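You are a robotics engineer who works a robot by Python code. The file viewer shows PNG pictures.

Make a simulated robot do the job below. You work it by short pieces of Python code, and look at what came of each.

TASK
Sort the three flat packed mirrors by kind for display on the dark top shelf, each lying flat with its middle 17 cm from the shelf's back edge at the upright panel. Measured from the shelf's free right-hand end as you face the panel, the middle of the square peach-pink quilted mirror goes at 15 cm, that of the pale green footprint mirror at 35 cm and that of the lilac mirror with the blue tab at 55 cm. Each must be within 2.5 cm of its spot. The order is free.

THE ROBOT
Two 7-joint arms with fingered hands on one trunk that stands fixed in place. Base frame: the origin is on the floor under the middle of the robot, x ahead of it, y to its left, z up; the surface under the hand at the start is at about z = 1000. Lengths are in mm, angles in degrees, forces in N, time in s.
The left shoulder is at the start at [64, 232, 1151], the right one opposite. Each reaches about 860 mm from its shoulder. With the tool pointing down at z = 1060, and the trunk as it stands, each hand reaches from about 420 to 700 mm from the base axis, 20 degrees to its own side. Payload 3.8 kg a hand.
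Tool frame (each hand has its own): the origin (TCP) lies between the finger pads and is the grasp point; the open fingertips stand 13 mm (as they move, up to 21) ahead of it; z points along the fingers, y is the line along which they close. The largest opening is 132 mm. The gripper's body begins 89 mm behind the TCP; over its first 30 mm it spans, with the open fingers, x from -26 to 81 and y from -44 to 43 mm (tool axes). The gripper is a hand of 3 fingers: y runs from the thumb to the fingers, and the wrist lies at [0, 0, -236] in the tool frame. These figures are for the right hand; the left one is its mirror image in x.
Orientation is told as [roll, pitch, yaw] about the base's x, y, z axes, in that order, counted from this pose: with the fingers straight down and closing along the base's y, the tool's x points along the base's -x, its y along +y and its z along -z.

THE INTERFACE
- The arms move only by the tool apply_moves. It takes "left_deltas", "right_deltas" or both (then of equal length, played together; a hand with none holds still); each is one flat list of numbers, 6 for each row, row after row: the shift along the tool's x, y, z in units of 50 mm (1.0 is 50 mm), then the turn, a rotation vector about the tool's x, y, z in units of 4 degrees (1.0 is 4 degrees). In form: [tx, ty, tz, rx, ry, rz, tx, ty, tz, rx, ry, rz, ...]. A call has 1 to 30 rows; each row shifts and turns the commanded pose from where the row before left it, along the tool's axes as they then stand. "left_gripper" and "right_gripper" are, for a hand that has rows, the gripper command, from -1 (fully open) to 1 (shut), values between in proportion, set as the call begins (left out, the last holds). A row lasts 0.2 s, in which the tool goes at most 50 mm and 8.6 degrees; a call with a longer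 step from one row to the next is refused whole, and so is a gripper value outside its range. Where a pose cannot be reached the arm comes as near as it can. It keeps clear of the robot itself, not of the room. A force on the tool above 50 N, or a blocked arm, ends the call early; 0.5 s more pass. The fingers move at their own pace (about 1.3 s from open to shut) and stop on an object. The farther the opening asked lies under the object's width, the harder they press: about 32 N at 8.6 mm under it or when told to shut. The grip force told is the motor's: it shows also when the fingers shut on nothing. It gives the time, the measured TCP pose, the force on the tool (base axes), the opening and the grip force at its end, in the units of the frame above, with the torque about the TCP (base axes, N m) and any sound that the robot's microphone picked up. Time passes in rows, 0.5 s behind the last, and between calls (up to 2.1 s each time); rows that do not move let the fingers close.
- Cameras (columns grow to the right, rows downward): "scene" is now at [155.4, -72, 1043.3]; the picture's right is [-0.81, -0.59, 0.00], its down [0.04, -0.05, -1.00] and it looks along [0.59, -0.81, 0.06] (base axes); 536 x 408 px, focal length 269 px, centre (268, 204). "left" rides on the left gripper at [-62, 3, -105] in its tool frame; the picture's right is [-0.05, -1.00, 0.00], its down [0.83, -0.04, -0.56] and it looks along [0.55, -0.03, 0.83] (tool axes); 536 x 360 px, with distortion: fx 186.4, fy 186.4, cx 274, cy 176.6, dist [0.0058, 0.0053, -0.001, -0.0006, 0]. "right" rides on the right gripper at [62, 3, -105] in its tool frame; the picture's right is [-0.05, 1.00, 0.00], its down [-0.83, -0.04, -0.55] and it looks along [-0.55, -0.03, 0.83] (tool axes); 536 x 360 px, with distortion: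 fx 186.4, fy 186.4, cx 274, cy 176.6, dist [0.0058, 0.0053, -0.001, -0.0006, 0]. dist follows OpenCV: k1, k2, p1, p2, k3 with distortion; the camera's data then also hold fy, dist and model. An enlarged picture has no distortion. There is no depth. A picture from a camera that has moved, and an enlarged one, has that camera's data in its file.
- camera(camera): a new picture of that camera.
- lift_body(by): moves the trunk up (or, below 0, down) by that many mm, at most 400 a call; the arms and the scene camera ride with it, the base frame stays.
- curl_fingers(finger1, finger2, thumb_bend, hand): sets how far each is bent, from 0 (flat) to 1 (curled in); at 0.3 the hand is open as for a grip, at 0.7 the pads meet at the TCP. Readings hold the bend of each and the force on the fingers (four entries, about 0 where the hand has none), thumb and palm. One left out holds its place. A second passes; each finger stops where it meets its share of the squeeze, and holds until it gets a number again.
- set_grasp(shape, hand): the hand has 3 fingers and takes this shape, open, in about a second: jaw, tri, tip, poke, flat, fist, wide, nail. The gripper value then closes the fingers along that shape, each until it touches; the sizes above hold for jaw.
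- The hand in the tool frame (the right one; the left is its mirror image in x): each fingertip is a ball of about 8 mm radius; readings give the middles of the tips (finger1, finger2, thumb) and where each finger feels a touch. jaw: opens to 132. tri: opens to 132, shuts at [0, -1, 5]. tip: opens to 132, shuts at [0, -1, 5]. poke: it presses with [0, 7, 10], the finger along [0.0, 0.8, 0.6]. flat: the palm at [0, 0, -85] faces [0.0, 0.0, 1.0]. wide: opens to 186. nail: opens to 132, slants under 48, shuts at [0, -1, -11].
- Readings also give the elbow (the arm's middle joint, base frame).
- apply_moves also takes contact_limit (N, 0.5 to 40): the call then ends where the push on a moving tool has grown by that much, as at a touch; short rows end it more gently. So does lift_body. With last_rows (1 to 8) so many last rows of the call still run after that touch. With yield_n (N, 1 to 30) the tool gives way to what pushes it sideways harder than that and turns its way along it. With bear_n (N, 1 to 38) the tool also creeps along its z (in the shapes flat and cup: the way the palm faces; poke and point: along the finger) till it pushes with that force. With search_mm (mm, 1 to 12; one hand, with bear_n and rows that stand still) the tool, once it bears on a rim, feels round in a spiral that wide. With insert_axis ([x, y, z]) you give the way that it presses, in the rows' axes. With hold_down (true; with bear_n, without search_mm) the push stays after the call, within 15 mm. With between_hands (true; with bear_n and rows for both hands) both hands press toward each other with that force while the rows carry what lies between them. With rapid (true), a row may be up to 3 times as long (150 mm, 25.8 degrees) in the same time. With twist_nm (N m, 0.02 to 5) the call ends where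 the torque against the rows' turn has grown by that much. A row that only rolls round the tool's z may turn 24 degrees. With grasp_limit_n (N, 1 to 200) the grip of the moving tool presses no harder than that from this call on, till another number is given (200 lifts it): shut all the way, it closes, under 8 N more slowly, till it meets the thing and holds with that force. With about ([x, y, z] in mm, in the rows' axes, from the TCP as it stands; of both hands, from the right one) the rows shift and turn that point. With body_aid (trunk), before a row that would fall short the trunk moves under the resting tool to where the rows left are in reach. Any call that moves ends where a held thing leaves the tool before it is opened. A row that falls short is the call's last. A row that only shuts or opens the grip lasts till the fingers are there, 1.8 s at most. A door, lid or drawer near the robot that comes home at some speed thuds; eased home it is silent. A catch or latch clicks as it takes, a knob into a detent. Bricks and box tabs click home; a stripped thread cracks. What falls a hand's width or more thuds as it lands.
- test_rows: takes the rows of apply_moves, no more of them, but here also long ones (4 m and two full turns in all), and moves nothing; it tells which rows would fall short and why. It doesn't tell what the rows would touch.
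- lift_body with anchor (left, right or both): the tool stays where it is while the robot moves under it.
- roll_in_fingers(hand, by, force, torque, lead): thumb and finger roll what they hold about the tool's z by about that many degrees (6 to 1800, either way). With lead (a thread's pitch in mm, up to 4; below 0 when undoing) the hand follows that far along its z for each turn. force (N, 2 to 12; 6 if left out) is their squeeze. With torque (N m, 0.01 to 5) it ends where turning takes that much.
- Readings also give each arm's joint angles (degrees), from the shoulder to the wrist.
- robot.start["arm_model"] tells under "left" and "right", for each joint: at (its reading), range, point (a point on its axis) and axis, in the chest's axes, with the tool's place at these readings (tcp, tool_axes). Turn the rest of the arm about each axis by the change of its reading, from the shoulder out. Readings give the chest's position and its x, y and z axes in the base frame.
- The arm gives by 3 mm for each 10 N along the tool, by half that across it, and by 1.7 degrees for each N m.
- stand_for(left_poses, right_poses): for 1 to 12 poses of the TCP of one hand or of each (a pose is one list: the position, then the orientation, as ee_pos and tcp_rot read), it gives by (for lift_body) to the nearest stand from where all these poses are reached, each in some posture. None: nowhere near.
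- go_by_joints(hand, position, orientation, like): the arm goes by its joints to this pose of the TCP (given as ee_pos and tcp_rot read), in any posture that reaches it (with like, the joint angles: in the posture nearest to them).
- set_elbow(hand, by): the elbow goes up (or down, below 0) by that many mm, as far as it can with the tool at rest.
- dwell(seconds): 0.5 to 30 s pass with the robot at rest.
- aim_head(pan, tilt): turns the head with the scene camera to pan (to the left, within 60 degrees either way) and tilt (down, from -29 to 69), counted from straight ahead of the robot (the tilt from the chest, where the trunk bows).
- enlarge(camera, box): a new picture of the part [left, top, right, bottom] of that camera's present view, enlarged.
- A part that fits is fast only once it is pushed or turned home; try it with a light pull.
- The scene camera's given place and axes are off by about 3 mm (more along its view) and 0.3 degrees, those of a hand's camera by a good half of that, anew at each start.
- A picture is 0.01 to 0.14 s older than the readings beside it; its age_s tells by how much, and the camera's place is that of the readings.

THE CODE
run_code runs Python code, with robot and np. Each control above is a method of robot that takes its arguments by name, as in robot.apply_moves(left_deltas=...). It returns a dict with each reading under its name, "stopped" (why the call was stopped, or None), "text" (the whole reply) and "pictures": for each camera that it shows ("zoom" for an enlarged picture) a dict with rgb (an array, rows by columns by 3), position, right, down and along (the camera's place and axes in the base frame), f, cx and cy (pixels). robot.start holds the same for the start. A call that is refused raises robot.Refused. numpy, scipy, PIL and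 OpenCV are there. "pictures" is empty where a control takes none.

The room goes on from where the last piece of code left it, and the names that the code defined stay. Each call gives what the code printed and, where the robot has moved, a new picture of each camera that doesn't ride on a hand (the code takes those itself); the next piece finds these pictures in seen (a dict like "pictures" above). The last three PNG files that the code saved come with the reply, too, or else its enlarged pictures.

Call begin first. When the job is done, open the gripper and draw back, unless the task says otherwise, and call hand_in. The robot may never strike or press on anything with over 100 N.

Request:
begin()

```text
The code runs in /workdir/runs/start0.
clock: 0.0
left_ee_pos: [370.9, -28.9, 1214.8]
left_tcp_rot: [-0.1, 0.0, 0.0]
left_contact_force: [0.3, 0.2, 0.1]
left_moment: [0.03, 0.0, -0.03]
left_width: 131.9
left_gripper_force: 0.0
left_shape: jaw
left_bend: [0.3, 0.3, 0.3]
left_finger forces: [0.0, 0.0, 0.1, 0.0, 0.0, 0.0]
left_fingertips: [[-11.6, 74.3, 5.0], [12.6, 74.1, 5.5], [0.1, -74.8, 4.6]]
left_joint angles: [147.7, 40.5, -75.3, 83.9, -50.6, 103.5, -7.7]
left_elbow: [310.7, 253.6, 1361.2]
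right_ee_pos: [352.8, -500.9, 1186.9]
right_tcp_rot: [0.0, -0.1, 0.0]
right_contact_force: [0.8, -0.4, -0.1]
right_moment: [0.0, -0.01, 0.02]
right_width: 131.9
right_gripper_force: 0.1
right_shape: jaw
right_bend: [0.3, 0.3, 0.3]
right_finger forces: [0.0, 0.1, 0.0, 0.1, 0.1, 0.0]
right_fingertips: [[12.5, 74.2, 4.9], [-12.2, 74.2, 5.1], [-0.5, -75.0, 3.8]]
right_joint angles: [41.6, 126.2, -4.0, 85.5, -55.7, 109.1, 95.8]
right_elbow: [72.9, -505.5, 1309.4]
trunk travel left (down, up): [-425.0, 57.0]
chest position: [22.2, 0.3, 1128.4]
chest axes: [[0.9395, 0.0, -0.3425], [0.0, 1.0, 0.0], [0.3425, 0.0, 0.9395]]
head pan, tilt: [-53.8, -3.5]
at 0 s; pictures: scene
```

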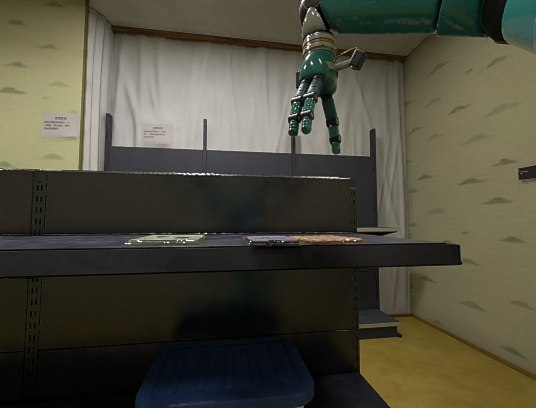

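```python
from PIL import Image
import json
def save(p,name,s=1):
    im=Image.fromarray(np.asarray(p['rgb']).astype(np.uint8))
    if s!=1: im=im.resize((int(im.width*s),int(im.height*s)),Image.LANCZOS)
    im.save(name)
def info(p): return {k:(np.round(v,4).tolist() if not isinstance(v,str) else v) for k,v in p.items() if k!='rgb' and v is not None}
print(robot.start.keys())
print(robot.start['arm_model'])
r=robot.camera(camera='left'); print(r['text']); pl=r['pictures']['left']; save(pl,'l.png',2); print(info(pl))
r=robot.camera(camera='right'); pr=r['pictures']['right']; save(pr,'r.png',2); print(info(pr))
r=robot.enlarge(camera='scene',box=[100,150,480,300]); pz=r['pictures']['zoom']; save(pz,'z.png'); print(info(pz))
```

```text
dict_keys(['stopped', 'text', 'clock', 'left_ee_pos', 'left_tcp_rot', 'left_contact_force', 'left_moment', 'left_width', 'left_gripper_force', 'left_shape', 'left_bend', 'left_finger forces', 'left_fingertips', 'left_joint angles', 'left_elbow', 'right_ee_pos', 'right_tcp_rot', 'right_contact_force', 'right_moment', 'right_width', 'right_gripper_force', 'right_shape', 'right_bend', 'right_finger forces', 'right_fingertips', 'right_joint angles', 'right_elbow', 'trunk travel left (down, up)', 'chest position', 'chest axes', 'head pan, tilt', 'pictures', 'arm_model'])
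{'left': {'at': [147.66, 40.49, -75.35, 83.94, -50.61, 103.48, -7.73], 'range': [[-66.0, 170.0], [-23.0, 147.0], [-147.0, 147.0], [2.0, 144.0], [-164.0, 164.0], [-115.0, 115.0], [-172.0, 172.0]], 'point': [[20.0, 173.9, 0.0], [30.9, 231.8, 36.0], [78.4, 246.1, 119.0], [189.0, 250.6, 317.8], [207.6, 166.3, 367.8], [216.3, -28.7, 421.4], [235.1, -28.7, 369.8]], 'axis': [[0.0, -0.9553, -0.2955], [-0.8449, -0.1581, 0.5111], [-0.4913, -0.1485, -0.8582], [0.8709, -0.094, -0.4823], [-0.0429, 0.9633, -0.2651], [0.931, 0.1348, 0.3392], [-0.3425, 0.0013, 0.9395]], 'slides': [False, False, False, False, False, False, False], 'tcp': [297.2, -29.0, 199.4], 'tool_axes': [[-0.9395, -0.0002, -0.3425], [0.0003, 1.0, -0.0013], [0.3425, -0.0013, -0.9395]]}, 'right': {'at': [41.63, 126.24, -3.96, 85.54, -55.72, 109.15, 95.8], 'range': [[-66.0, 170.0], [-23.0, 147.0], [-147.0, 147.0], [2.0, 144.0], [-164.0, 164.0], [-115.0, 115.0], [-172.0, 172.0]], 'point': [[20.0, -173.9, 0.0], [33.6, -241.4, 4.9], [12.6, -321.8, 54.5], [-13.0, -504.6, 187.7], [52.1, -520.4, 261.5], [207.9, -501.2, 389.2], [226.8, -501.2, 337.6]], 'axis': [[0.0, -0.9553, 0.2955], [-0.7475, -0.1963, -0.6346], [-0.2168, -0.831, 0.5124], [-0.5748, 0.5329, 0.621], [0.7698, 0.0948, 0.6312], [-0.0945, 0.9949, -0.0342], [0.3438, 0.0004, -0.9391]], 'slides': [False, False, False, False, False, False, False], 'tcp': [289.1, -501.1, 167.3], 'tool_axes': [[-0.9391, 0.0005, -0.3438], [0.0004, 1.0, 0.0005], [0.3438, 0.0004, -0.9391]]}}
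taken
{'position': [431.7, -24.4, 1320.1], 'right': [0.0503, -0.9987, 0.0012], 'down': [-0.8314, -0.0412, 0.5542], 'along': [-0.5535, -0.0289, -0.8324], 'f': 186.4, 'cx': 274.0, 'cy': 176.6, 'fy': 186.4, 'dist': [0.0058, 0.0053, -0.001, -0.0006, 0.0], 'model': 'radial', 'age_s': 0.037}
{'position': [290.8, -499.5, 1290.7], 'right': [0.0522, 0.9986, 0.0021], 'down': [0.8289, -0.0446, 0.5576], 'along': [0.5569, -0.0273, -0.8301], 'f': 186.4, 'cx': 274.0, 'cy': 176.6, 'fy': 186.4, 'dist': [0.0058, 0.0053, -0.001, -0.0006, 0.0], 'model': 'radial', 'age_s': 0.03}
{'position': [155.4, -72.0, 1043.3], 'right': [-0.8065, -0.5912, 0.0], 'down': [0.0356, -0.0486, -0.9982], 'along': [0.5901, -0.8051, 0.0603], 'f': 379.1, 'cx': 237.0, 'cy': 174.4, 'age_s': 0.033}
at 0 s; pictures: l.png, r.png, z.png
```

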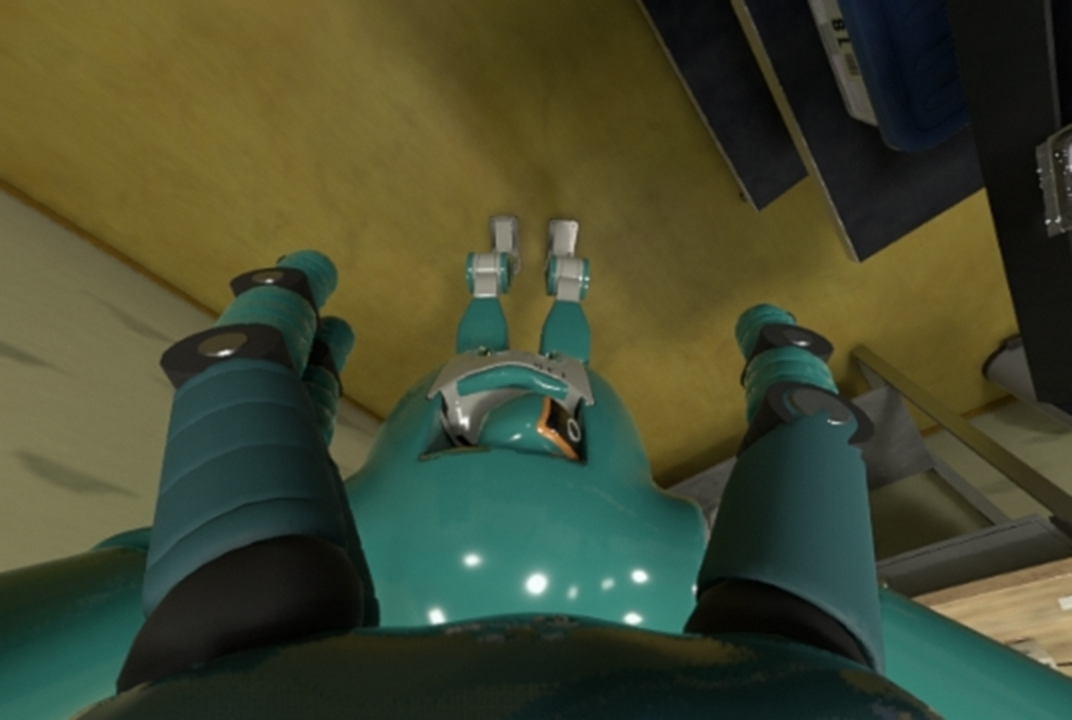

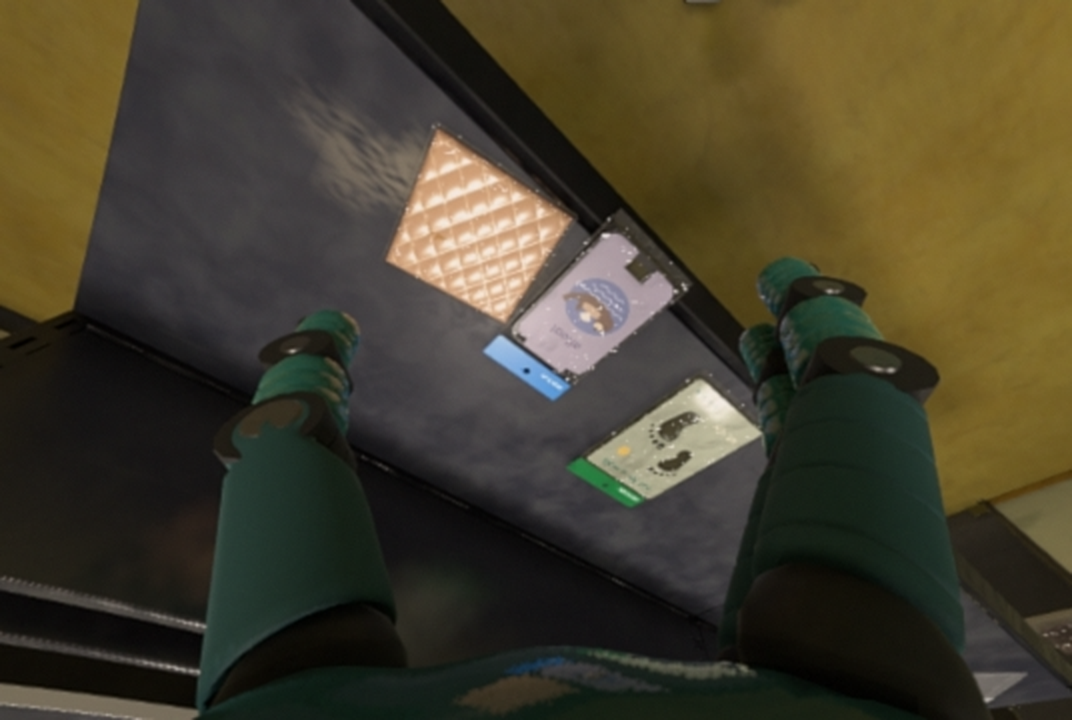

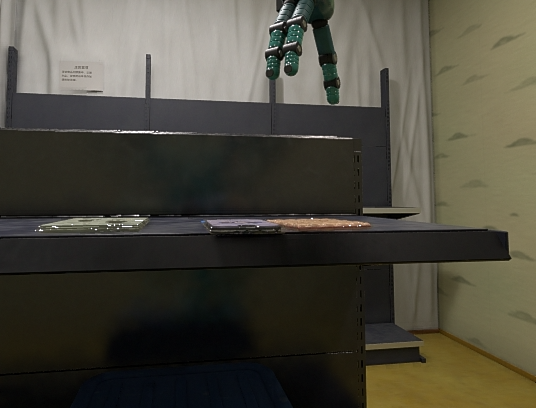

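```python
import cv2
from scipy.spatial.transform import Rotation as Rot
def camR(p): return np.array([p['right'],p['down'],p['along']],float)
def K_of(p): return np.array([[p['f'],0,p['cx']],[0,p.get('fy',p['f']) or p['f'],p['cy']],[0,0,1.]])
def D_of(p):
    d=p.get('dist',None)
    return np.array(d,float) if d is not None else np.zeros(5)
def ray(p,u,v):
    n=cv2.undistortPoints(np.array([[[u,v]]],float),K_of(p),D_of(p))[0,0]
    d=camR(p).T@np.array([n[0],n[1],1.]); return d/np.linalg.norm(d)
def onz(p,u,v,z):
    d=ray(p,u,v); o=np.array(p['position'],float); return o+d*(z-o[2])/d[2]
def proj(p,P):
    P=np.atleast_2d(np.array(P,float)); c=(P-np.array(p['position']))@camR(p).T
    x=c[:,0]/c[:,2]; y=c[:,1]/c[:,2]; k1,k2,p1,p2,k3=D_of(p); r2=x*x+y*y
    f=1+k1*r2+k2*r2**2+k3*r2**3
    xd=x*f+2*p1*x*y+p2*(r2+2*x*x); yd=y*f+p1*(r2+2*y*y)+2*p2*x*y
    K=K_of(p); uv=np.stack([K[0,0]*xd+K[0,2],K[1,1]*yd+K[1,2]],1); uv[c[:,2]<=1]=-1e4
    return uv
def tri(obs):
    A=np.zeros((3,3)); b=np.zeros(3)
    for p,u,v in obs:
        d=ray(p,u,v); M=np.eye(3)-np.outer(d,d); A+=M; b+=M@np.array(p['position'])
    X=np.linalg.solve(A,b)
    return X,[np.round(proj(p,X)[0]-[u,v],1) for p,u,v in obs]
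for nm,(u,v) in dict(backcorner=(75,312),endpt=(140,0),back2=(360,458),back3=(715,625),front1=(352,0),front2=(745,385),
   p1=(437,125),p2=(575,215),p3=(508,325),p4=(386,260),l1=(620,208),l2=(692,285),l3=(555,401),l4=(483,351),g1=(700,375),g2=(762,430),g3=(632,507),g4=(567,467)).items():
    print(nm,np.round(onz(pr,u/2,v/2,1000),1))
ps=robot.start['pictures']['scene']
print(np.round(onz(ps,460,244,1000)))
r=robot.enlarge(camera='right',box=[170,40,400,270]); save(r['pictures']['zoom'],'z.png',2); print(info(r['pictures']['zoom']))
```

```text
backcorner [ 422.4 -910.  1000. ]
endpt [ 235.4 -725.2 1000. ]
back2 [ 619.7 -733.  1000. ]
back3 [1100.8 -235.1 1000. ]
front1 [ 238.7 -607.5 1000. ]
front2 [ 534.6 -314.9 1000. ]
p1 [ 300. -573. 1000.]
p2 [ 362.1 -482.2 1000. ]
p3 [ 453.6 -543.2 1000. ]
p4 [ 389.1 -634.  1000. ]
l1 [ 358.8 -448.8 1000. ]
l2 [ 423.7 -385.2 1000. ]
l3 [ 545.3 -505.  1000. ]
l4 [ 480.1 -569.6 1000. ]
g1 [ 519.5 -361.9 1000. ]
g2 [ 599.2 -281.3 1000. ]
g3 [ 732.3 -412.5 1000. ]
g4 [ 648.9 -495.1 1000. ]
[ 165. -678. 1000.]
{'position': [290.8, -499.5, 1290.7], 'right': [0.0522, 0.9986, 0.0021], 'down': [0.8289, -0.0446, 0.5576], 'along': [0.5569, -0.0273, -0.8301], 'f': 290.7, 'cx': 250.7, 'cy': 211.6, 'age_s': 0.03}
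at 0 s; pictures: z.png
```

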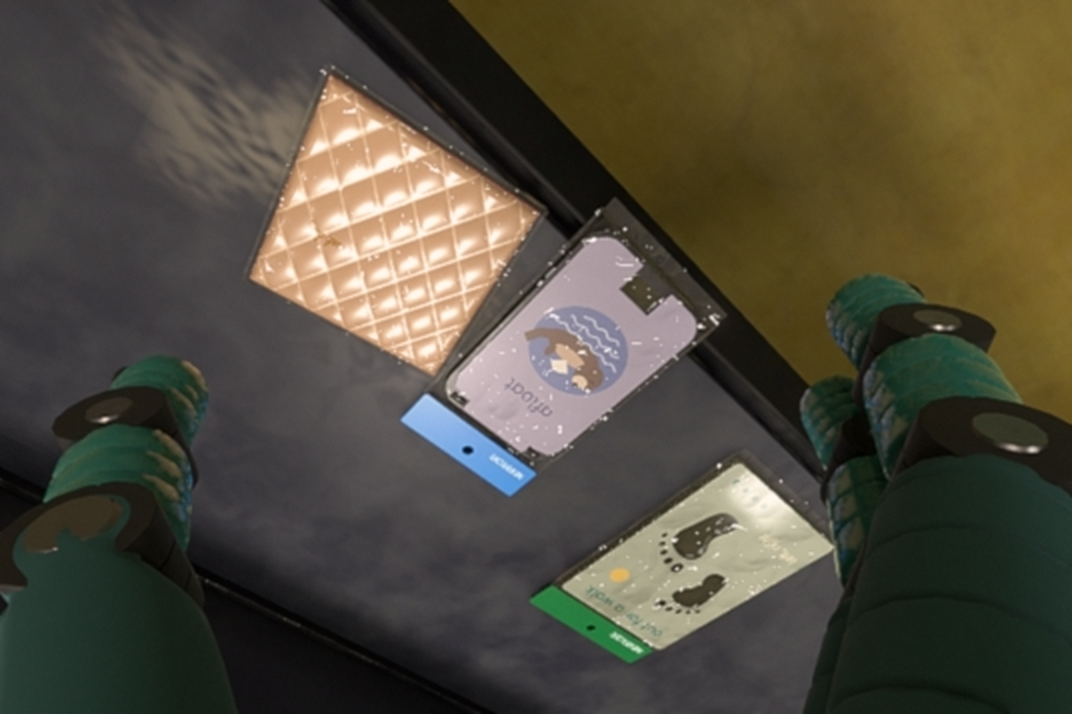

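```python
r=robot.enlarge(camera='scene',box=[235,215,375,275]); z1=r['pictures']['zoom']; save(z1,'z1.png',2); print(info(z1))
r=robot.enlarge(camera='scene',box=[110,215,230,275]); z2=r['pictures']['zoom']; save(z2,'z2.png',2); print(info(z2))
r=robot.enlarge(camera='scene',box=[320,160,480,280]); z3=r['pictures']['zoom']; save(z3,'z3.png',2); print(info(z3))
```

```text
{'position': [155.4, -72.0, 1043.3], 'right': [-0.8065, -0.5912, 0.0], 'down': [0.0356, -0.0486, -0.9982], 'along': [0.5901, -0.8051, 0.0603], 'f': 1029.0, 'cx': 126.3, 'cy': 47.0, 'age_s': 0.033}
{'position': [155.4, -72.0, 1043.3], 'right': [-0.8065, -0.5912, 0.0], 'down': [0.0356, -0.0486, -0.9982], 'along': [0.5901, -0.8051, 0.0603], 'f': 1200.5, 'cx': 705.7, 'cy': 20.9, 'age_s': 0.033}
{'position': [155.4, -72.0, 1043.3], 'right': [-0.8065, -0.5912, 0.0], 'down': [0.0356, -0.0486, -0.9982], 'along': [0.5901, -0.8051, 0.0603], 'f': 900.4, 'cx': -174.2, 'cy': 150.4, 'age_s': 0.033}
at 0 s; pictures: z1.png, z2.png, z3.png
```

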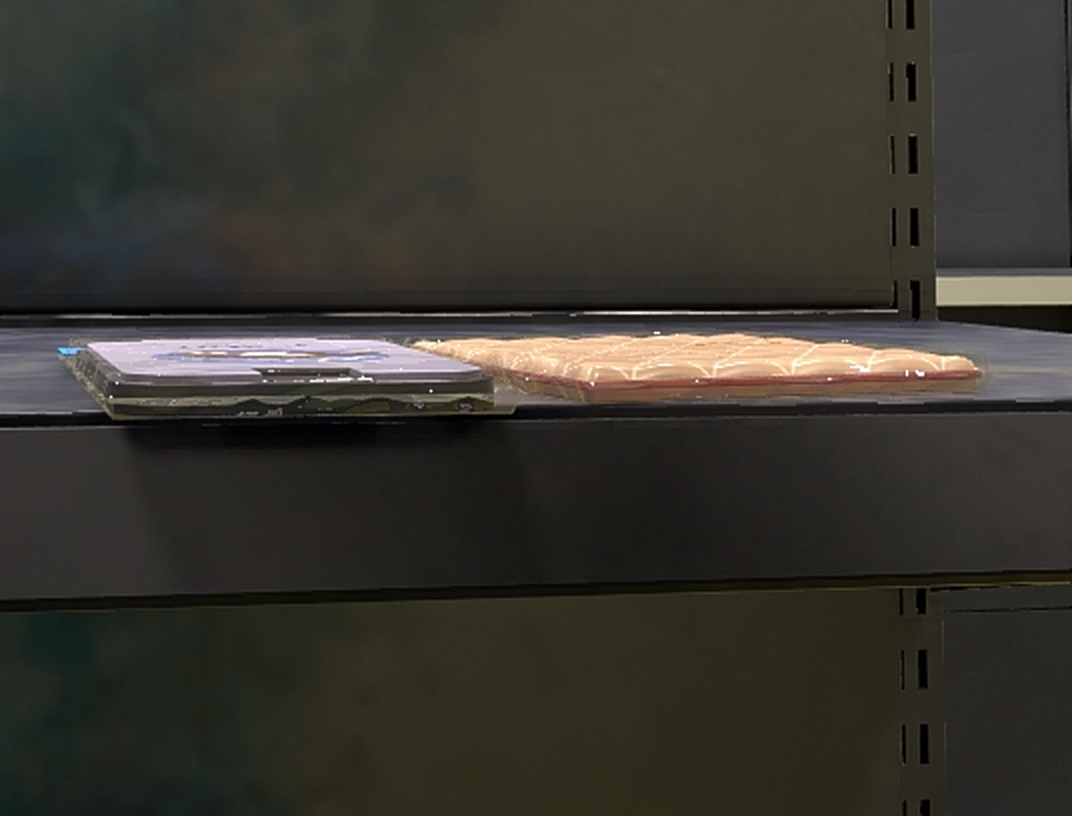

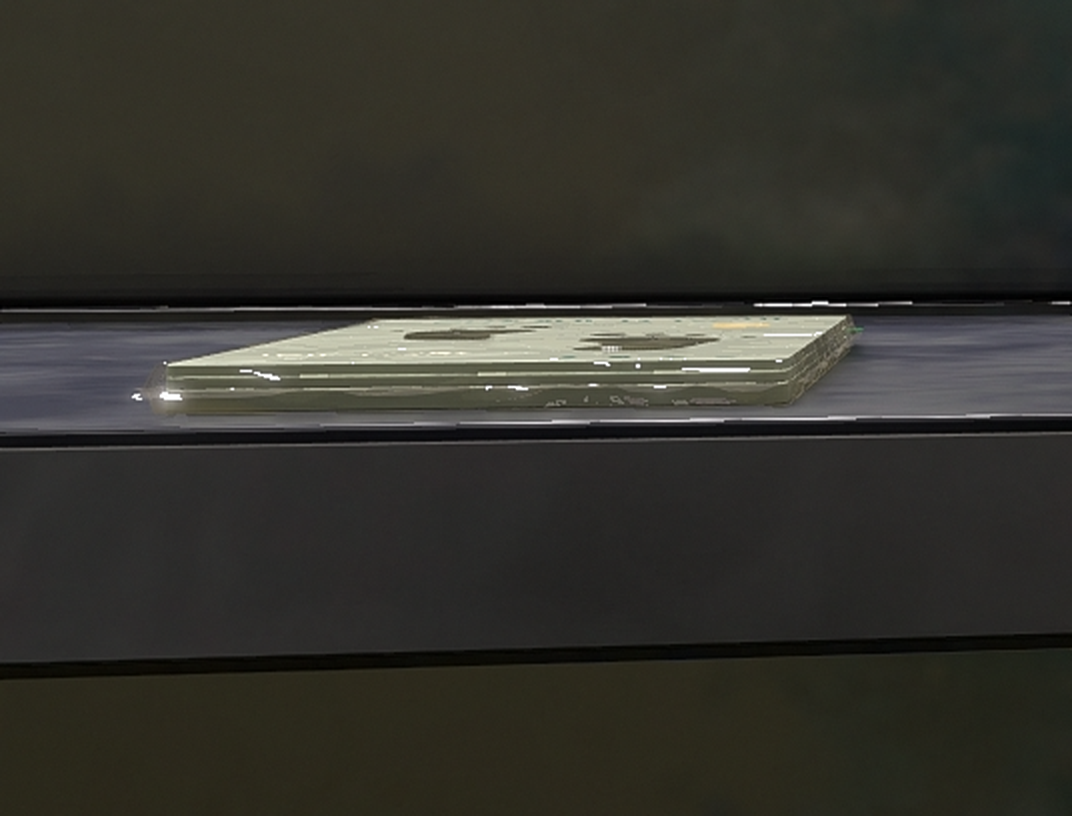

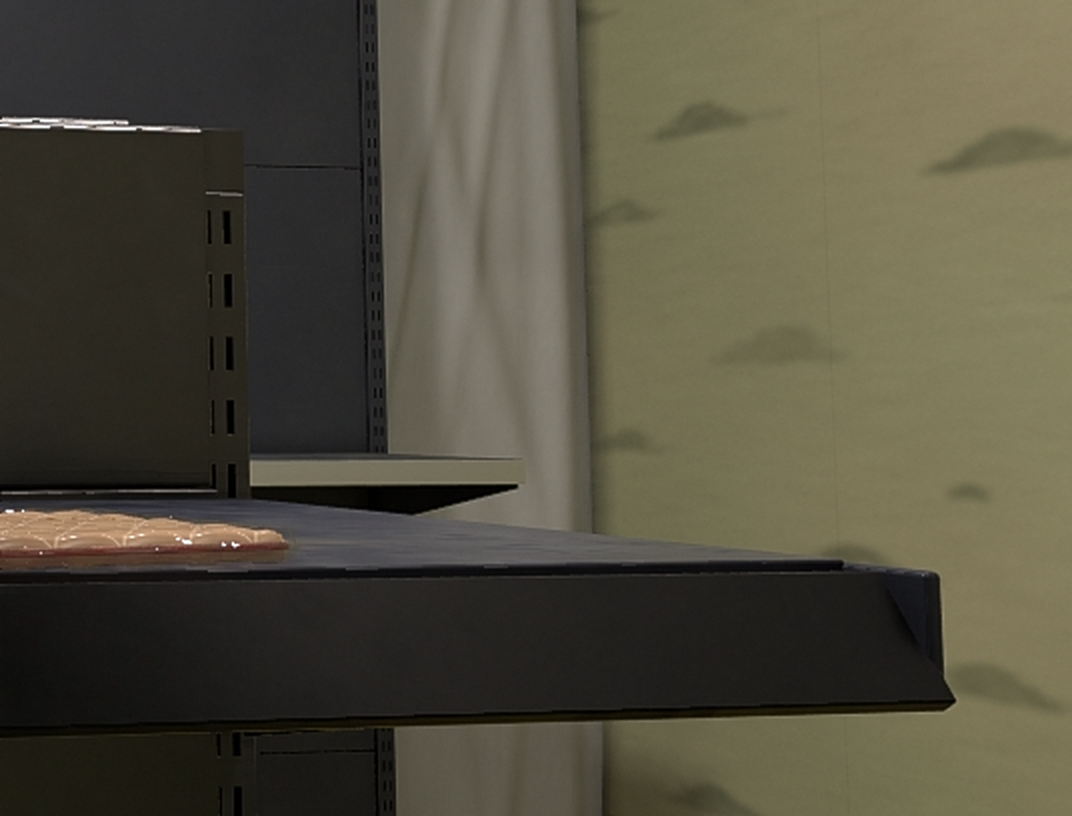

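```python
R0=np.diag([-1.,1,-1])
def Rof(rpy): return Rot.from_euler('xyz',rpy,degrees=True).as_matrix()@R0
def rpyof(R): return Rot.from_matrix(R@R0.T).as_euler('xyz',degrees=True)
last=dict(robot.start)
def upd(r):
    global last
    last={**last,**{k:v for k,v in r.items() if v is not None or k=='stopped'}}; return r
def pose(h='right'): return np.array(last[h+'_ee_pos'],float),Rof(last[h+'_tcp_rot'])
def rows_between(p0,Ra,p1,Rb,step=30,astep=6,n=None):
    rv=Rot.from_matrix(Ra.T@Rb).as_rotvec(degrees=True)
    if n is None: n=int(max(1,np.ceil(np.linalg.norm(p1-p0)/step),np.ceil(np.linalg.norm(rv)/astep)))
    rows=[];R=Ra.copy()
    for i in range(n):
        t=R.T@((p1-p0)/n); rows.append(list(t/50)+list(rv/n/4)); R=R@Rot.from_rotvec(rv/n,degrees=True).as_matrix()
    return rows
def flat(rows): return [float(x) for r in rows for x in r]
def show(r,h='right',full=False):
    keys=['ee_pos','tcp_rot','contact_force','moment','width','gripper_force']+(['bend','finger forces','fingertips','joint angles','elbow'] if full else [])
    print('stopped:',r.get('stopped'),'|',' '.join(f"{k}={r.get(h+'_'+k)}" for k in keys))
    for l in r['text'].split('\n'):
        if not (l.startswith('left_') or l.startswith('right_') or l.startswith('clock') or l.startswith('chest') or l.startswith('trunk') or l.startswith('head')): print('   >',l)
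def move(p1,rpy=None,h='right',step=30,astep=6,grip=None,full=False,quiet=False,**kw):
    p0,Ra=pose(h); Rb=Ra if rpy is None else (Rof(rpy) if np.ndim(rpy)==1 else rpy)
    rows=rows_between(p0,Ra,np.array(p1,float),Rb,step,astep)
    while rows:
        a={h+'_deltas':flat(rows[:30])}; rows=rows[30:]
        if grip is not None: a[h+'_gripper']=grip
        r=upd(robot.apply_moves(**a,**kw))
        if r['stopped']: break
    if not quiet: show(r,h,full)
    return r
def test(p1,rpy,h='right'):
    p0,Ra=pose(h); rows=rows_between(p0,Ra,np.array(p1,float),Rof(rpy),40,8)
    return robot.test_rows(**{h+'_deltas':flat(rows)})['text']
O=np.array([422.4,-910.]); ang=45.
def W(s,d,z):
    a=np.radians(ang); return np.array([O[0]+s*np.cos(a)-d*np.sin(a),O[1]+s*np.sin(a)+d*np.cos(a),z])
def S(P):
    a=np.radians(ang); q=np.array(P[:2])-O; return np.array([q[0]*np.cos(a)+q[1]*np.sin(a),-q[0]*np.sin(a)+q[1]*np.cos(a),P[2]])
for s,d,z in [(150,170,1010),(350,170,1010),(550,170,1010),(216,281,1010),(327,285,1010),(513,226,1010),(700,200,1010),(150,170,1150),(350,170,1150),(550,170,1150)]:
    print((s,d,z),np.round(W(s,d,z)),test(W(s,d,z),[0,0,-45]))
```

```text
(150, 170, 1010) [ 408. -684. 1010.] every row is in reach
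right fingertips at the last pose, as now bent (base frame): [[451.0, -623.0, 1004.0], [468.0, -640.0, 1004.0], [354.0, -737.0, 1005.0]]
(350, 170, 1010) [ 550. -542. 1010.] every row is in reach
right fingertips at the last pose, as now bent (base frame): [[593.0, -482.0, 1004.0], [610.0, -499.0, 1004.0], [496.0, -596.0, 1005.0]]
(550, 170, 1010) [ 691. -401. 1010.] right hand would fall short: row 7, 8, 9, 10 (row 7: joint 2 at its end (1 is at the shoulder); short by 29.0 mm and 3.0 degrees; no clear posture reaches the last pose from here; it does with the tool turned by [0.0, -30.0, 0.0] degrees about the base axes; with body_aid the robot looks for a place from which the rows are in reach)
right fingertips at the last pose, as now bent (base frame): [[734.0, -340.0, 1005.0], [751.0, -357.0, 1005.0], [637.0, -454.0, 1006.0]]
(216, 281, 1010) [ 376. -559. 1010.] every row is in reach
right fingertips at the last pose, as now bent (base frame): [[420.0, -498.0, 1004.0], [436.0, -515.0, 1004.0], [323.0, -612.0, 1005.0]]
(327, 285, 1010) [ 452. -477. 1010.] every row is in reach
right fingertips at the last pose, as now bent (base frame): [[495.0, -417.0, 1004.0], [512.0, -434.0, 1004.0], [398.0, -530.0, 1005.0]]
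(513, 226, 1010) [ 625. -387. 1010.] right hand would fall short: row 8, 9 (row 8: joint 2 at its end (1 is at the shoulder); short by 32.0 mm and 4.0 degrees; another posture of the arm reaches the last pose; with body_aid the robot looks for a place from which the rows are in reach)
right fingertips at the last pose, as now bent (base frame): [[668.0, -327.0, 1004.0], [685.0, -344.0, 1004.0], [572.0, -441.0, 1005.0]]
(700, 200, 1010) [ 776. -274. 1010.] right hand would fall short: row 7, 8, 9, 10, 11, 12, 13 (row 7: joint 2 at its end (1 is at the shoulder); short by 29.0 mm and 2.0 degrees; no clear posture reaches the last pose from here; with body_aid the robot looks for a place from which the rows are in reach)
right fingertips at the last pose, as now bent (base frame): [[819.0, -213.0, 1005.0], [836.0, -230.0, 1004.0], [722.0, -327.0, 1005.0]]
(150, 170, 1150) [ 408. -684. 1150.] right hand would fall short: row 6 (row 6: the arm is stretched; short by 15.0 mm and 3.0 degrees; another posture of the arm reaches the last pose; with body_aid the robot looks for a place from which the rows are in reach)
right fingertips at the last pose, as now bent (base frame): [[451.0, -623.0, 1144.0], [468.0, -640.0, 1144.0], [354.0, -737.0, 1145.0]]
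(350, 170, 1150) [ 550. -542. 1150.] right hand would fall short: row 5, 6 (row 5: joint 2 at its end (1 is at the shoulder); short by 9.0 mm and 2.0 degrees; another posture of the arm reaches the last pose; with body_aid the robot looks for a place from which the rows are in reach)
right fingertips at the last pose, as now bent (base frame): [[593.0, -482.0, 1144.0], [610.0, -499.0, 1144.0], [496.0, -596.0, 1145.0]]
(550, 170, 1150) [ 691. -401. 1150.] right hand would fall short: row 5, 6, 7, 8, 9 (row 5: joint 2, 6 at its end (1 is at the shoulder); short by 9.0 mm and 1.0 degrees; no clear posture reaches the last pose from here; it does with the tool turned by [0.0, -30.0, 0.0] degrees about the base axes; with body_aid the robot looks for a place from which the rows are in reach)
right fingertips at the last pose, as now bent (base frame): [[734.0, -340.0, 1144.0], [751.0, -357.0, 1144.0], [638.0, -454.0, 1145.0]]
at 0 s; pictures: scene
```

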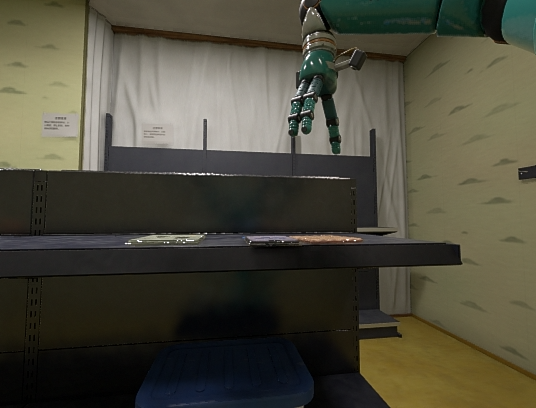

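```python
def PP(s,d,z,rpy): return [float(x) for x in W(s,d,z)]+list(rpy)
for nm,ps_ in dict(a=[PP(550,170,1010,[0,0,-45])],b=[PP(550,170,1010,[0,0,-45]),PP(550,170,1050,[0,0,-45]),PP(150,170,1010,[0,0,-45]),PP(150,170,1050,[0,0,-45]),PP(327,285,1010,[0,0,-45]),PP(513,226,1010,[0,0,-45])],
    c=[PP(550,190,1010,[0,0,-45])],d=[PP(550,170,1010,[0,-15,-45])],e=[PP(550,170,1010,[0,0,135])],f=[PP(550,170,1010,[0,0,45])]).items():
    print(nm,robot.stand_for(right_poses=ps_)['text'])
print(robot.stand_for(left_poses=[PP(550,170,1010,[0,0,-45])])['text'])
print(robot.stand_for(left_poses=[PP(700,280,1010,[0,0,-45])])['text'])
AM=robot.start['arm_model']
def chest(): return np.array(last['chest position'],float),np.array(last['chest axes'],float).T
def fk(q,h='right',ch=None):
    m=AM[h]; c,C=ch or chest()
    R=np.eye(3); t=np.zeros(3); pts=[]
    for i in range(7):
        a=np.array(m['axis'][i]); a=a/np.linalg.norm(a); p=np.array(m['point'][i])
        pts.append(c+C@(R@p+t))
        Ri=Rot.from_rotvec(a*np.radians(q[i]-m['at'][i])).as_matrix()
        t=t+R@(p-Ri@p); R=R@Ri
    return c+C@(R@np.array(m['tcp'])+t),C@R@np.array(m['tool_axes']).T,np.array(pts)
p,R,pts=fk(last['right_joint angles']); print(p,rpyof(R),pts.round())
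from scipy.optimize import least_squares
def ik(P,R,q0,h='right',ch=None,w=0.01,marg=3):
    rg=np.array(AM[h]['range']); lo=rg[:,0]+marg; hi=rg[:,1]-marg; q0=np.clip(q0,lo+.01,hi-.01)
    def f(q):
        p,Rr,_=fk(q,h,ch); return np.r_[p-P,Rot.from_matrix(Rr@R.T).as_rotvec(degrees=True)*5,w*(q-q0)]
    s=least_squares(f,q0,bounds=(lo,hi),max_nfev=60); e=f(s.x)
    return s.x,np.linalg.norm(e[:3]),np.linalg.norm(e[3:6])/5
for s,d,z,rpy in [(550,170,1010,[0,0,-45]),(550,190,1010,[0,0,-45]),(550,170,1010,[0,-15,-45]),(550,170,1040,[0,-15,-45]),(150,170,1010,[0,0,-45]),(513,226,1010,[0,0,-45])]:
    q,e,ea=ik(W(s,d,z),Rof(rpy),np.array(last['right_joint angles'])); print(s,d,z,rpy,q.round(),round(e,1),round(ea,1),fk(q)[2][3].round())
```

```text
a by: None
b by: None
c by: None
d by: None
e by: None
f by: None
by: None
by: None
[ 351.3468743  -500.95378013 1186.14384462] [ 0.0927527  -0.07717197 -0.07174133] [[  41. -174. 1122.]
 [  55. -241. 1121.]
 [  53. -322. 1175.]
 [  74. -504. 1309.]
 [ 161. -520. 1356.]
 [ 351. -501. 1422.]
 [ 351. -501. 1367.]]
550 170 1010 [0, 0, -45] [-63. 144.  85.  58. -72.  78. 146.] 77.1 12.5 [ 266. -441. 1224.]
550 190 1010 [0, 0, -45] [-63. 144.  86.  60. -72.  80. 148.] 69.5 11.3 [ 266. -441. 1225.]
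550 170 1010 [0, -15, -45] [-63. 144.  86.  64. -86.  73. 154.] 56.1 8.9 [ 266. -441. 1225.]
550 170 1040 [0, -15, -45] [-63. 144.  90.  63. -87.  77. 152.] 56.7 9.1 [ 265. -440. 1228.]
150 170 1010 [0, 0, -45] [ 56.  97. -23.  55. -90. 104. 113.] 0.0 0.0 [ 153. -546. 1175.]
513 226 1010 [0, 0, -45] [-63. 144.  87.  60. -72.  85. 149.] 38.7 6.4 [ 266. -440. 1225.]
at 0 s; pictures: scene
```

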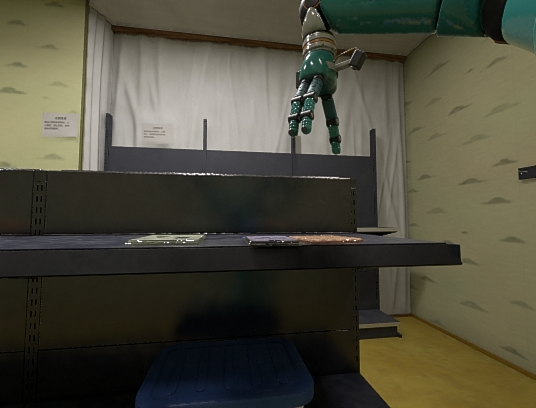

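```python
rng=np.random.default_rng(0)
def ikm(P,R,h='right',ch=None,n=12,marg=3):
    rg=np.array(AM[h]['range']); out=[]
    for i in range(n):
        q0=rg[:,0]+(rg[:,1]-rg[:,0])*rng.uniform(.15,.85,7)
        q,e,ea=ik(P,R,q0,h,ch,marg=marg); out.append((e+5*ea,q))
    out.sort(key=lambda x:x[0]); return out
for s,d,z,rpy in [(550,170,1010,[0,0,-45]),(550,200,1010,[0,0,-45]),(550,220,1010,[0,0,-45]),(550,240,1010,[0,0,-45]),(550,170,1010,[0,-10,-45]),(550,170,1010,[0,-15,-45]),(550,170,1010,[0,-20,-45]),(513,240,1010,[0,0,-45]),(513,240,1040,[0,0,-45]),(650,290,1010,[0,0,-45]),(350,170,1010,[0,0,-45])]:
    o=ikm(W(s,d,z),Rof(rpy),n=6)
    print(s,d,z,rpy,robot.stand_for(right_poses=[PP(s,d,z,rpy)])['text'],[(round(e,1),q.round().astype(int).tolist()) for e,q in o[:2]])
```

```text
550 170 1010 [0, 0, -45] by: None [(np.float64(33.6), [113, 45, -74, 11, -91, 97, 126]), (np.float64(33.6), [114, 35, 85, 11, -72, -98, -65])]
550 200 1010 [0, 0, -45] by: None [(np.float64(5.9), [111, 42, -47, 11, 63, -102, -54]), (np.float64(6.0), [110, 40, -20, 11, 36, -104, -55])]
550 220 1010 [0, 0, -45] by: None [(np.float64(0.0), [112, 22, 75, 33, 115, 108, 107]), (np.float64(0.0), [101, 45, -25, 32, 48, -112, -45])]
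550 240 1010 [0, 0, -45] by: None [(np.float64(0.0), [99, 51, -37, 45, 64, -112, -35]), (np.float64(0.0), [133, 52, -141, 45, -33, 80, 136])]
550 170 1010 [0, -10, -45] by: None [(np.float64(0.0), [105, 44, -29, 24, -138, 101, 130]), (np.float64(0.0), [119, 27, 111, 25, 76, 88, 109])]
550 170 1010 [0, -15, -45] by: None [(np.float64(0.0), [127, 21, 127, 41, 60, 75, 104]), (np.float64(0.0), [95, 40, -5, 41, 19, -107, -51])]
550 170 1010 [0, -20, -45] by: None [(np.float64(0.0), [102, 58, -58, 51, 67, -93, -31]), (np.float64(0.0), [117, 11, 95, 52, 92, 82, 97])]
513 240 1010 [0, 0, -45] by: 0.0 [(np.float64(0.0), [119, 13, 96, 56, -89, -102, -89]), (np.float64(0.0), [111, 66, -79, 56, 100, -97, -31])]
513 240 1040 [0, 0, -45] by: None [(np.float64(0.0), [108, 64, -65, 53, -89, 105, 149]), (np.float64(0.0), [138, 59, -139, 52, -40, 82, 137])]
650 290 1010 [0, 0, -45] by: None [(np.float64(0.0), [117, 39, -85, 25, 102, -97, -33]), (np.float64(0.0), [123, 16, 112, 25, -99, -98, -59])]
350 170 1010 [0, 0, -45] by: 0.0 [(np.float64(0.0), [119, 33, 104, 53, 81, 97, 75]), (np.float64(0.0), [84, 74, -31, 52, 71, -112, -51])]
at 0 s; pictures: scene
```

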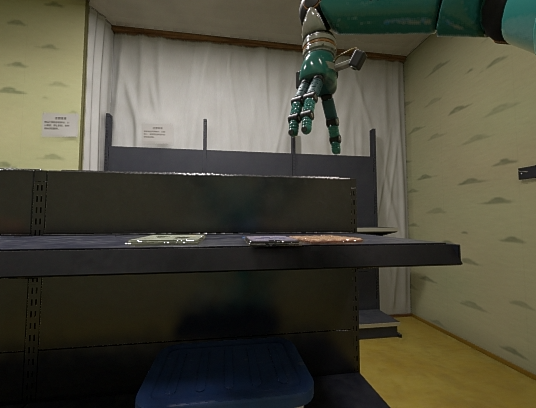

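```python
r=upd(robot.lift_body(by=55)); print(r['text'])
r=upd(robot.aim_head(pan=-48,tilt=0)); print(r['head pan, tilt'], {k:info(v) for k,v in r['pictures'].items()})
```

```text
clock: 1.9
left_ee_pos: [372.2, -29.3, 1267.9]
left_tcp_rot: [0.0, 0.0, 0.0]
left_contact_force: [1.0, -0.2, 0.1]
left_moment: [-0.01, -0.01, 0.01]
left_width: 131.9
left_gripper_force: 0.0
left_shape: jaw
left_bend: [0.3, 0.3, 0.3]
left_finger forces: [0.1, 0.0, 0.1, 0.1, 0.1, 0.0]
left_fingertips: [[-11.6, 74.3, 5.0], [12.6, 74.1, 5.5], [0.1, -74.8, 4.6]]
left_joint angles: [125.0, 32.4, -61.2, 75.5, -62.8, 112.2, -10.0]
left_elbow: [297.5, 232.0, 1379.4]
right_ee_pos: [352.2, -501.2, 1240.9]
right_tcp_rot: [0.0, 0.1, 0.1]
right_contact_force: [-0.6, 0.5, -0.9]
right_moment: [0.02, 0.02, -0.01]
right_width: 131.9
right_gripper_force: 0.1
right_shape: jaw
right_bend: [0.3, 0.3, 0.3]
right_finger forces: [0.0, 0.0, 0.0, 0.0, 0.0, 0.1]
right_fingertips: [[12.5, 74.2, 4.9], [-12.2, 74.2, 5.1], [-0.5, -75.0, 3.8]]
right_joint angles: [-0.3, 140.4, 3.2, 75.5, -39.9, 96.0, 83.2]
right_elbow: [62.8, -447.8, 1425.1]
trunk travel left (down, up): [-480.0, 2.0]
chest position: [-17.9, 0.8, 1183.6]
chest axes: [[0.9923, 0.0, -0.1238], [0.0, 1.0, 0.0001], [0.1238, -0.0001, 0.9923]]
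head pan, tilt: [-45.8, -0.1]
[-45.8, 0.0] {}
at 3 s; pictures: scene
```

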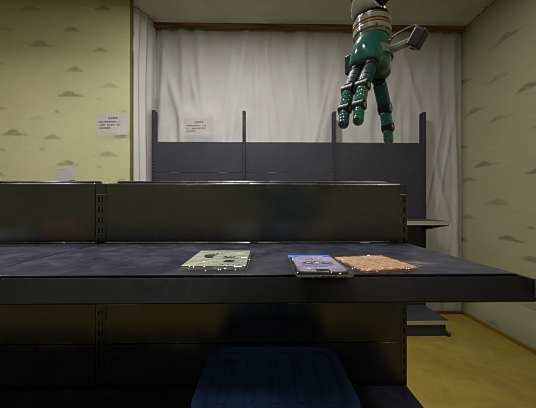

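```python
sc_hi=seen['scene']
def shot(c='right'): return robot.camera(camera=c)['pictures'][c]
def zoom(c,box): return robot.enlarge(camera=c,box=[float(b) for b in box])['pictures']['zoom']
def ortho(p,z=1000,s0=-60,s1=760,d0=-60,d1=420,k=1.5,grid=True):
    # picture as seen facing the panel: left = larger s, up = smaller d
    ss=np.arange(s1,s0,-1/k); dd=np.arange(d0,d1,1/k); SS,DD=np.meshgrid(ss,dd); a=np.radians(ang)
    P=np.stack([O[0]+SS*np.cos(a)-DD*np.sin(a),O[1]+SS*np.sin(a)+DD*np.cos(a),np.full_like(SS,z)],-1).reshape(-1,3)
    uv=proj(p,P).reshape(*SS.shape,2).astype(np.float32)
    im=cv2.remap(np.asarray(p['rgb']).astype(np.uint8),uv[...,0]-.5,uv[...,1]-.5,cv2.INTER_CUBIC)
    im=(255*(im/255.)**0.75).astype(np.uint8).copy()
    if grid:
        st=50 if k<3 else 20
        for s in range(int(np.ceil(s0/st))*st,s1,st):
            x=int(round((s1-s)*k)); cv2.putText(im,str(s),(x+2,12),0,.4,(255,255,0),1)
            for d in range(int(np.ceil(d0/st))*st,d1,st):
                y=int(round((d-d0)*k)); cv2.drawMarker(im,(x,y),(0,255,255),cv2.MARKER_CROSS,5,1)
        for d in range(int(np.ceil(d0/st))*st,d1,st): cv2.putText(im,str(d),(2,int((d-d0)*k)-2),0,.4,(255,255,0),1)
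    return im
def sv(im,n): Image.fromarray(im).save(n)
print(S(pose()[0]))
print(test(W(300,380,1200),[0,0,-45]))
```

```text
[ 240.27488425  339.26983361 1241.3       ]
every row is in reach
right fingertips at the last pose, as now bent (base frame): [[410.0, -369.0, 1195.0], [427.0, -386.0, 1195.0], [313.0, -483.0, 1196.0]]
at 3 s; pictures: scene
```

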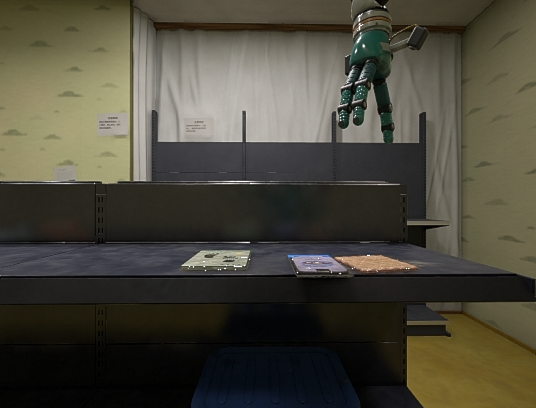

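```python
r=move(W(300,380,1200),[0,0,-45],full=True)
pA=shot(); save(pA,'a.png',2); sv(ortho(pA),'b.png')
```

```text
stopped: None | ee_pos=[364.2, -430.7, 1200.2] tcp_rot=[0.0, -0.2, -45.1] contact_force=[-0.1, -0.4, 0.0] moment=[0.06, 0.01, -0.03] width=131.9 gripper_force=0.1 bend=[0.3, 0.3, 0.3] finger forces=[0.0, 0.0, 0.1, 0.0, 0.0, 0.0] fingertips=[[12.5, 74.2, 4.9], [-12.2, 74.2, 5.1], [-0.5, -75.0, 3.8]] joint angles=[-2.8, 137.3, 13.9, 89.5, -43.6, 90.0, 144.1] elbow=[66.8, -454.8, 1413.7]
   > right joints allow a turn about the tool's z of: [30.0, -320.0]
at 5 s; pictures: scene, a.png, b.png
```

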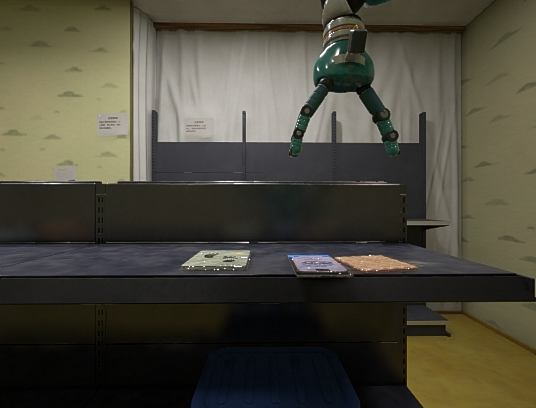

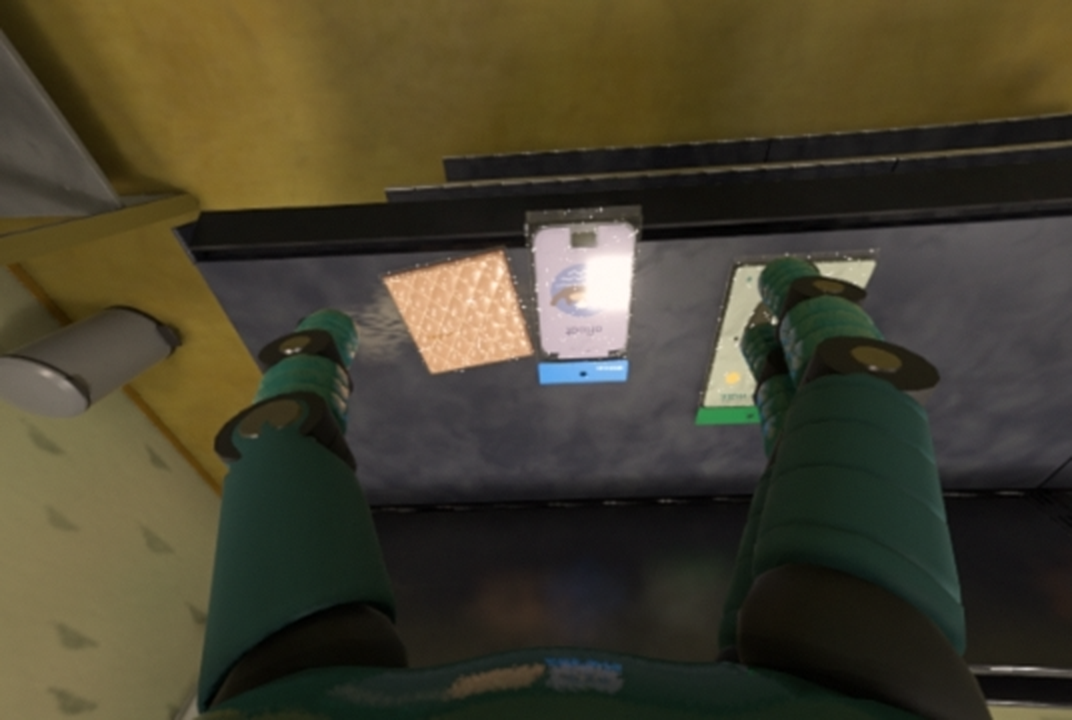

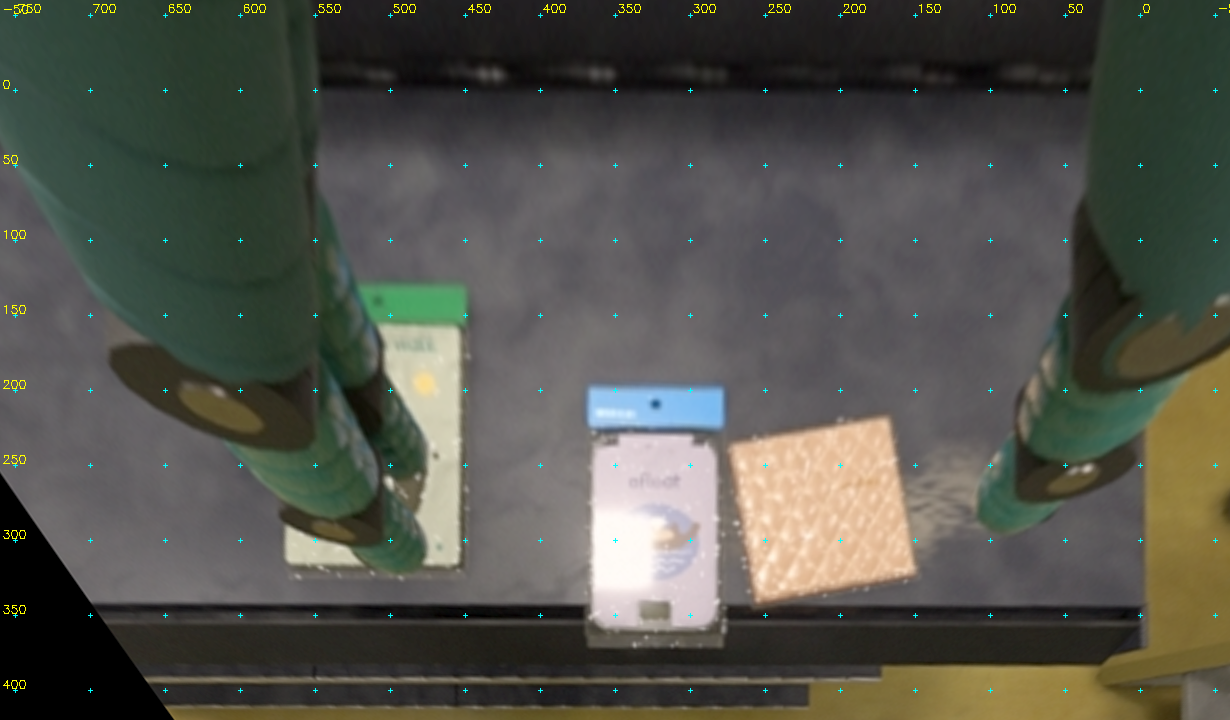

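```python
r=upd(robot.lift_body(by=-55)); show(r,full=True); print(r['chest position'],r['chest axes'])
def grip(g,n=3,h='right',quiet=False,**kw):
    r=upd(robot.apply_moves(**{h+'_deltas':[0.]*6*n,h+'_gripper':g},**kw))
    if not quiet: show(r,h,True)
    return r
tab=[]
for g in [-1,-.85,-.7,-.55,-.4,-.2,0,.3]:
    r=grip(g,2,quiet=True); print(g,r['right_width'],r['right_fingertips'],r['right_bend'])
r=grip(-1,3,quiet=True)
```

```text
stopped: None | ee_pos=[364.5, -429.3, 1145.7] tcp_rot=[0.1, -0.2, -45.1] contact_force=[-1.1, -0.6, -0.8] moment=[0.0, -0.01, -0.02] width=131.9 gripper_force=0.1 bend=[0.3, 0.3, 0.3] finger forces=[0.0, 0.1, 0.0, 0.0, 0.1, 0.0] fingertips=[[12.5, 74.2, 4.9], [-12.2, 74.2, 5.1], [-0.5, -75.0, 3.8]] joint angles=[31.3, 146.5, -13.4, 98.9, -35.6, 84.8, 138.2] elbow=[64.8, -430.4, 1384.8]
[22.2, -0.4, 1129.3] [[0.9398, 0.0, -0.3416], [0.0001, 1.0, 0.0001], [0.3416, -0.0001, 0.9398]]
-1 131.9 [[12.5, 74.2, 4.9], [-12.2, 74.2, 5.1], [-0.5, -75.0, 3.8]] [0.3, 0.3, 0.3]
-0.85 116.5 [[12.4, 67.4, 5.3], [-12.5, 66.6, 5.8], [0.3, -68.1, 4.3]] [0.34, 0.34, 0.35]
-0.7 108.6 [[11.6, 58.3, 6.7], [-12.8, 57.9, 6.0], [0.5, -57.8, 5.6]] [0.4, 0.4, 0.37]
-0.55 99.3 [[11.7, 58.7, 5.1], [-12.4, 58.1, 5.3], [0.4, -60.7, 4.8]] [0.39, 0.39, 0.4]
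-0.4 87.4 [[12.8, 53.2, 4.5], [-12.0, 52.8, 5.7], [-0.4, -55.3, 4.5]] [0.43, 0.43, 0.44]
-0.2 78.7 [[12.0, 46.7, 5.4], [-12.2, 46.0, 4.5], [0.1, -48.5, 4.2]] [0.46, 0.46, 0.47]
0 65.2 [[12.1, 40.2, 5.3], [-11.7, 40.4, 4.5], [-0.5, -41.6, 3.9]] [0.5, 0.5, 0.51]
0.3 45.7 [[12.1, 31.0, 4.9], [-12.3, 31.2, 4.8], [-0.3, -32.0, 3.6]] [0.56, 0.56, 0.56]
at 16 s; pictures: scene
```

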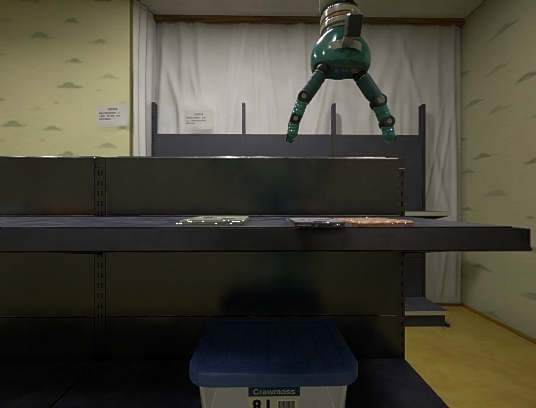

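```python
def plan(pts,h='right',step=40,astep=8):
    p0,Ra=pose(h); rows=[]
    for p1,rpy in pts:
        Rb=Rof(rpy); rows+=rows_between(p0,Ra,np.array(p1,float),Rb,step,astep); p0,Ra=np.array(p1,float),Rb
    return rows
def testp(pts,h='right'):
    rows=plan(pts,h,400,90) if len(plan(pts,h))>30 else plan(pts,h)
    return robot.test_rows(**{h+'_deltas':flat(rows)})['text']
t=testp([(W(211,280,1090),[0,0,54.5]),(W(211,280,1013),[0,0,54.5]),(W(150,170,1025),[0,0,45]),(W(150,170,1070),[0,0,45])]); print(t)
r=move(W(211,280,1090),[0,0,54.5],full=True,astep=8)
pB=shot(); save(pB,'a.png',2); sv(ortho(pB,1008,s0=100,s1=400,d0=170,d1=400,k=3.5),'b.png')
```

```text
every row is in reach
right fingertips at the last pose, as now bent (base frame): [[348.0, -639.0, 1064.0], [365.0, -622.0, 1064.0], [462.0, -737.0, 1065.0]]
stopped: None | ee_pos=[373.5, -563.7, 1087.9] tcp_rot=[0.0, -0.1, 54.6] contact_force=[-0.5, 0.1, 0.1] moment=[0.01, -0.02, -0.01] width=131.8 gripper_force=0.1 bend=[0.29, 0.29, 0.3] finger forces=[0.0, 0.1, 0.0, 0.0, 0.0, 0.0] fingertips=[[12.6, 75.1, 5.0], [-11.6, 74.7, 5.7], [-0.2, -75.6, 4.7]] joint angles=[49.7, 121.2, -26.4, 86.0, -61.9, 96.4, 32.8] elbow=[81.7, -524.5, 1276.4]
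   > right joints allow a turn about the tool's z of: [160.0, -200.0]
at 19 s; pictures: scene, a.png, b.png
```

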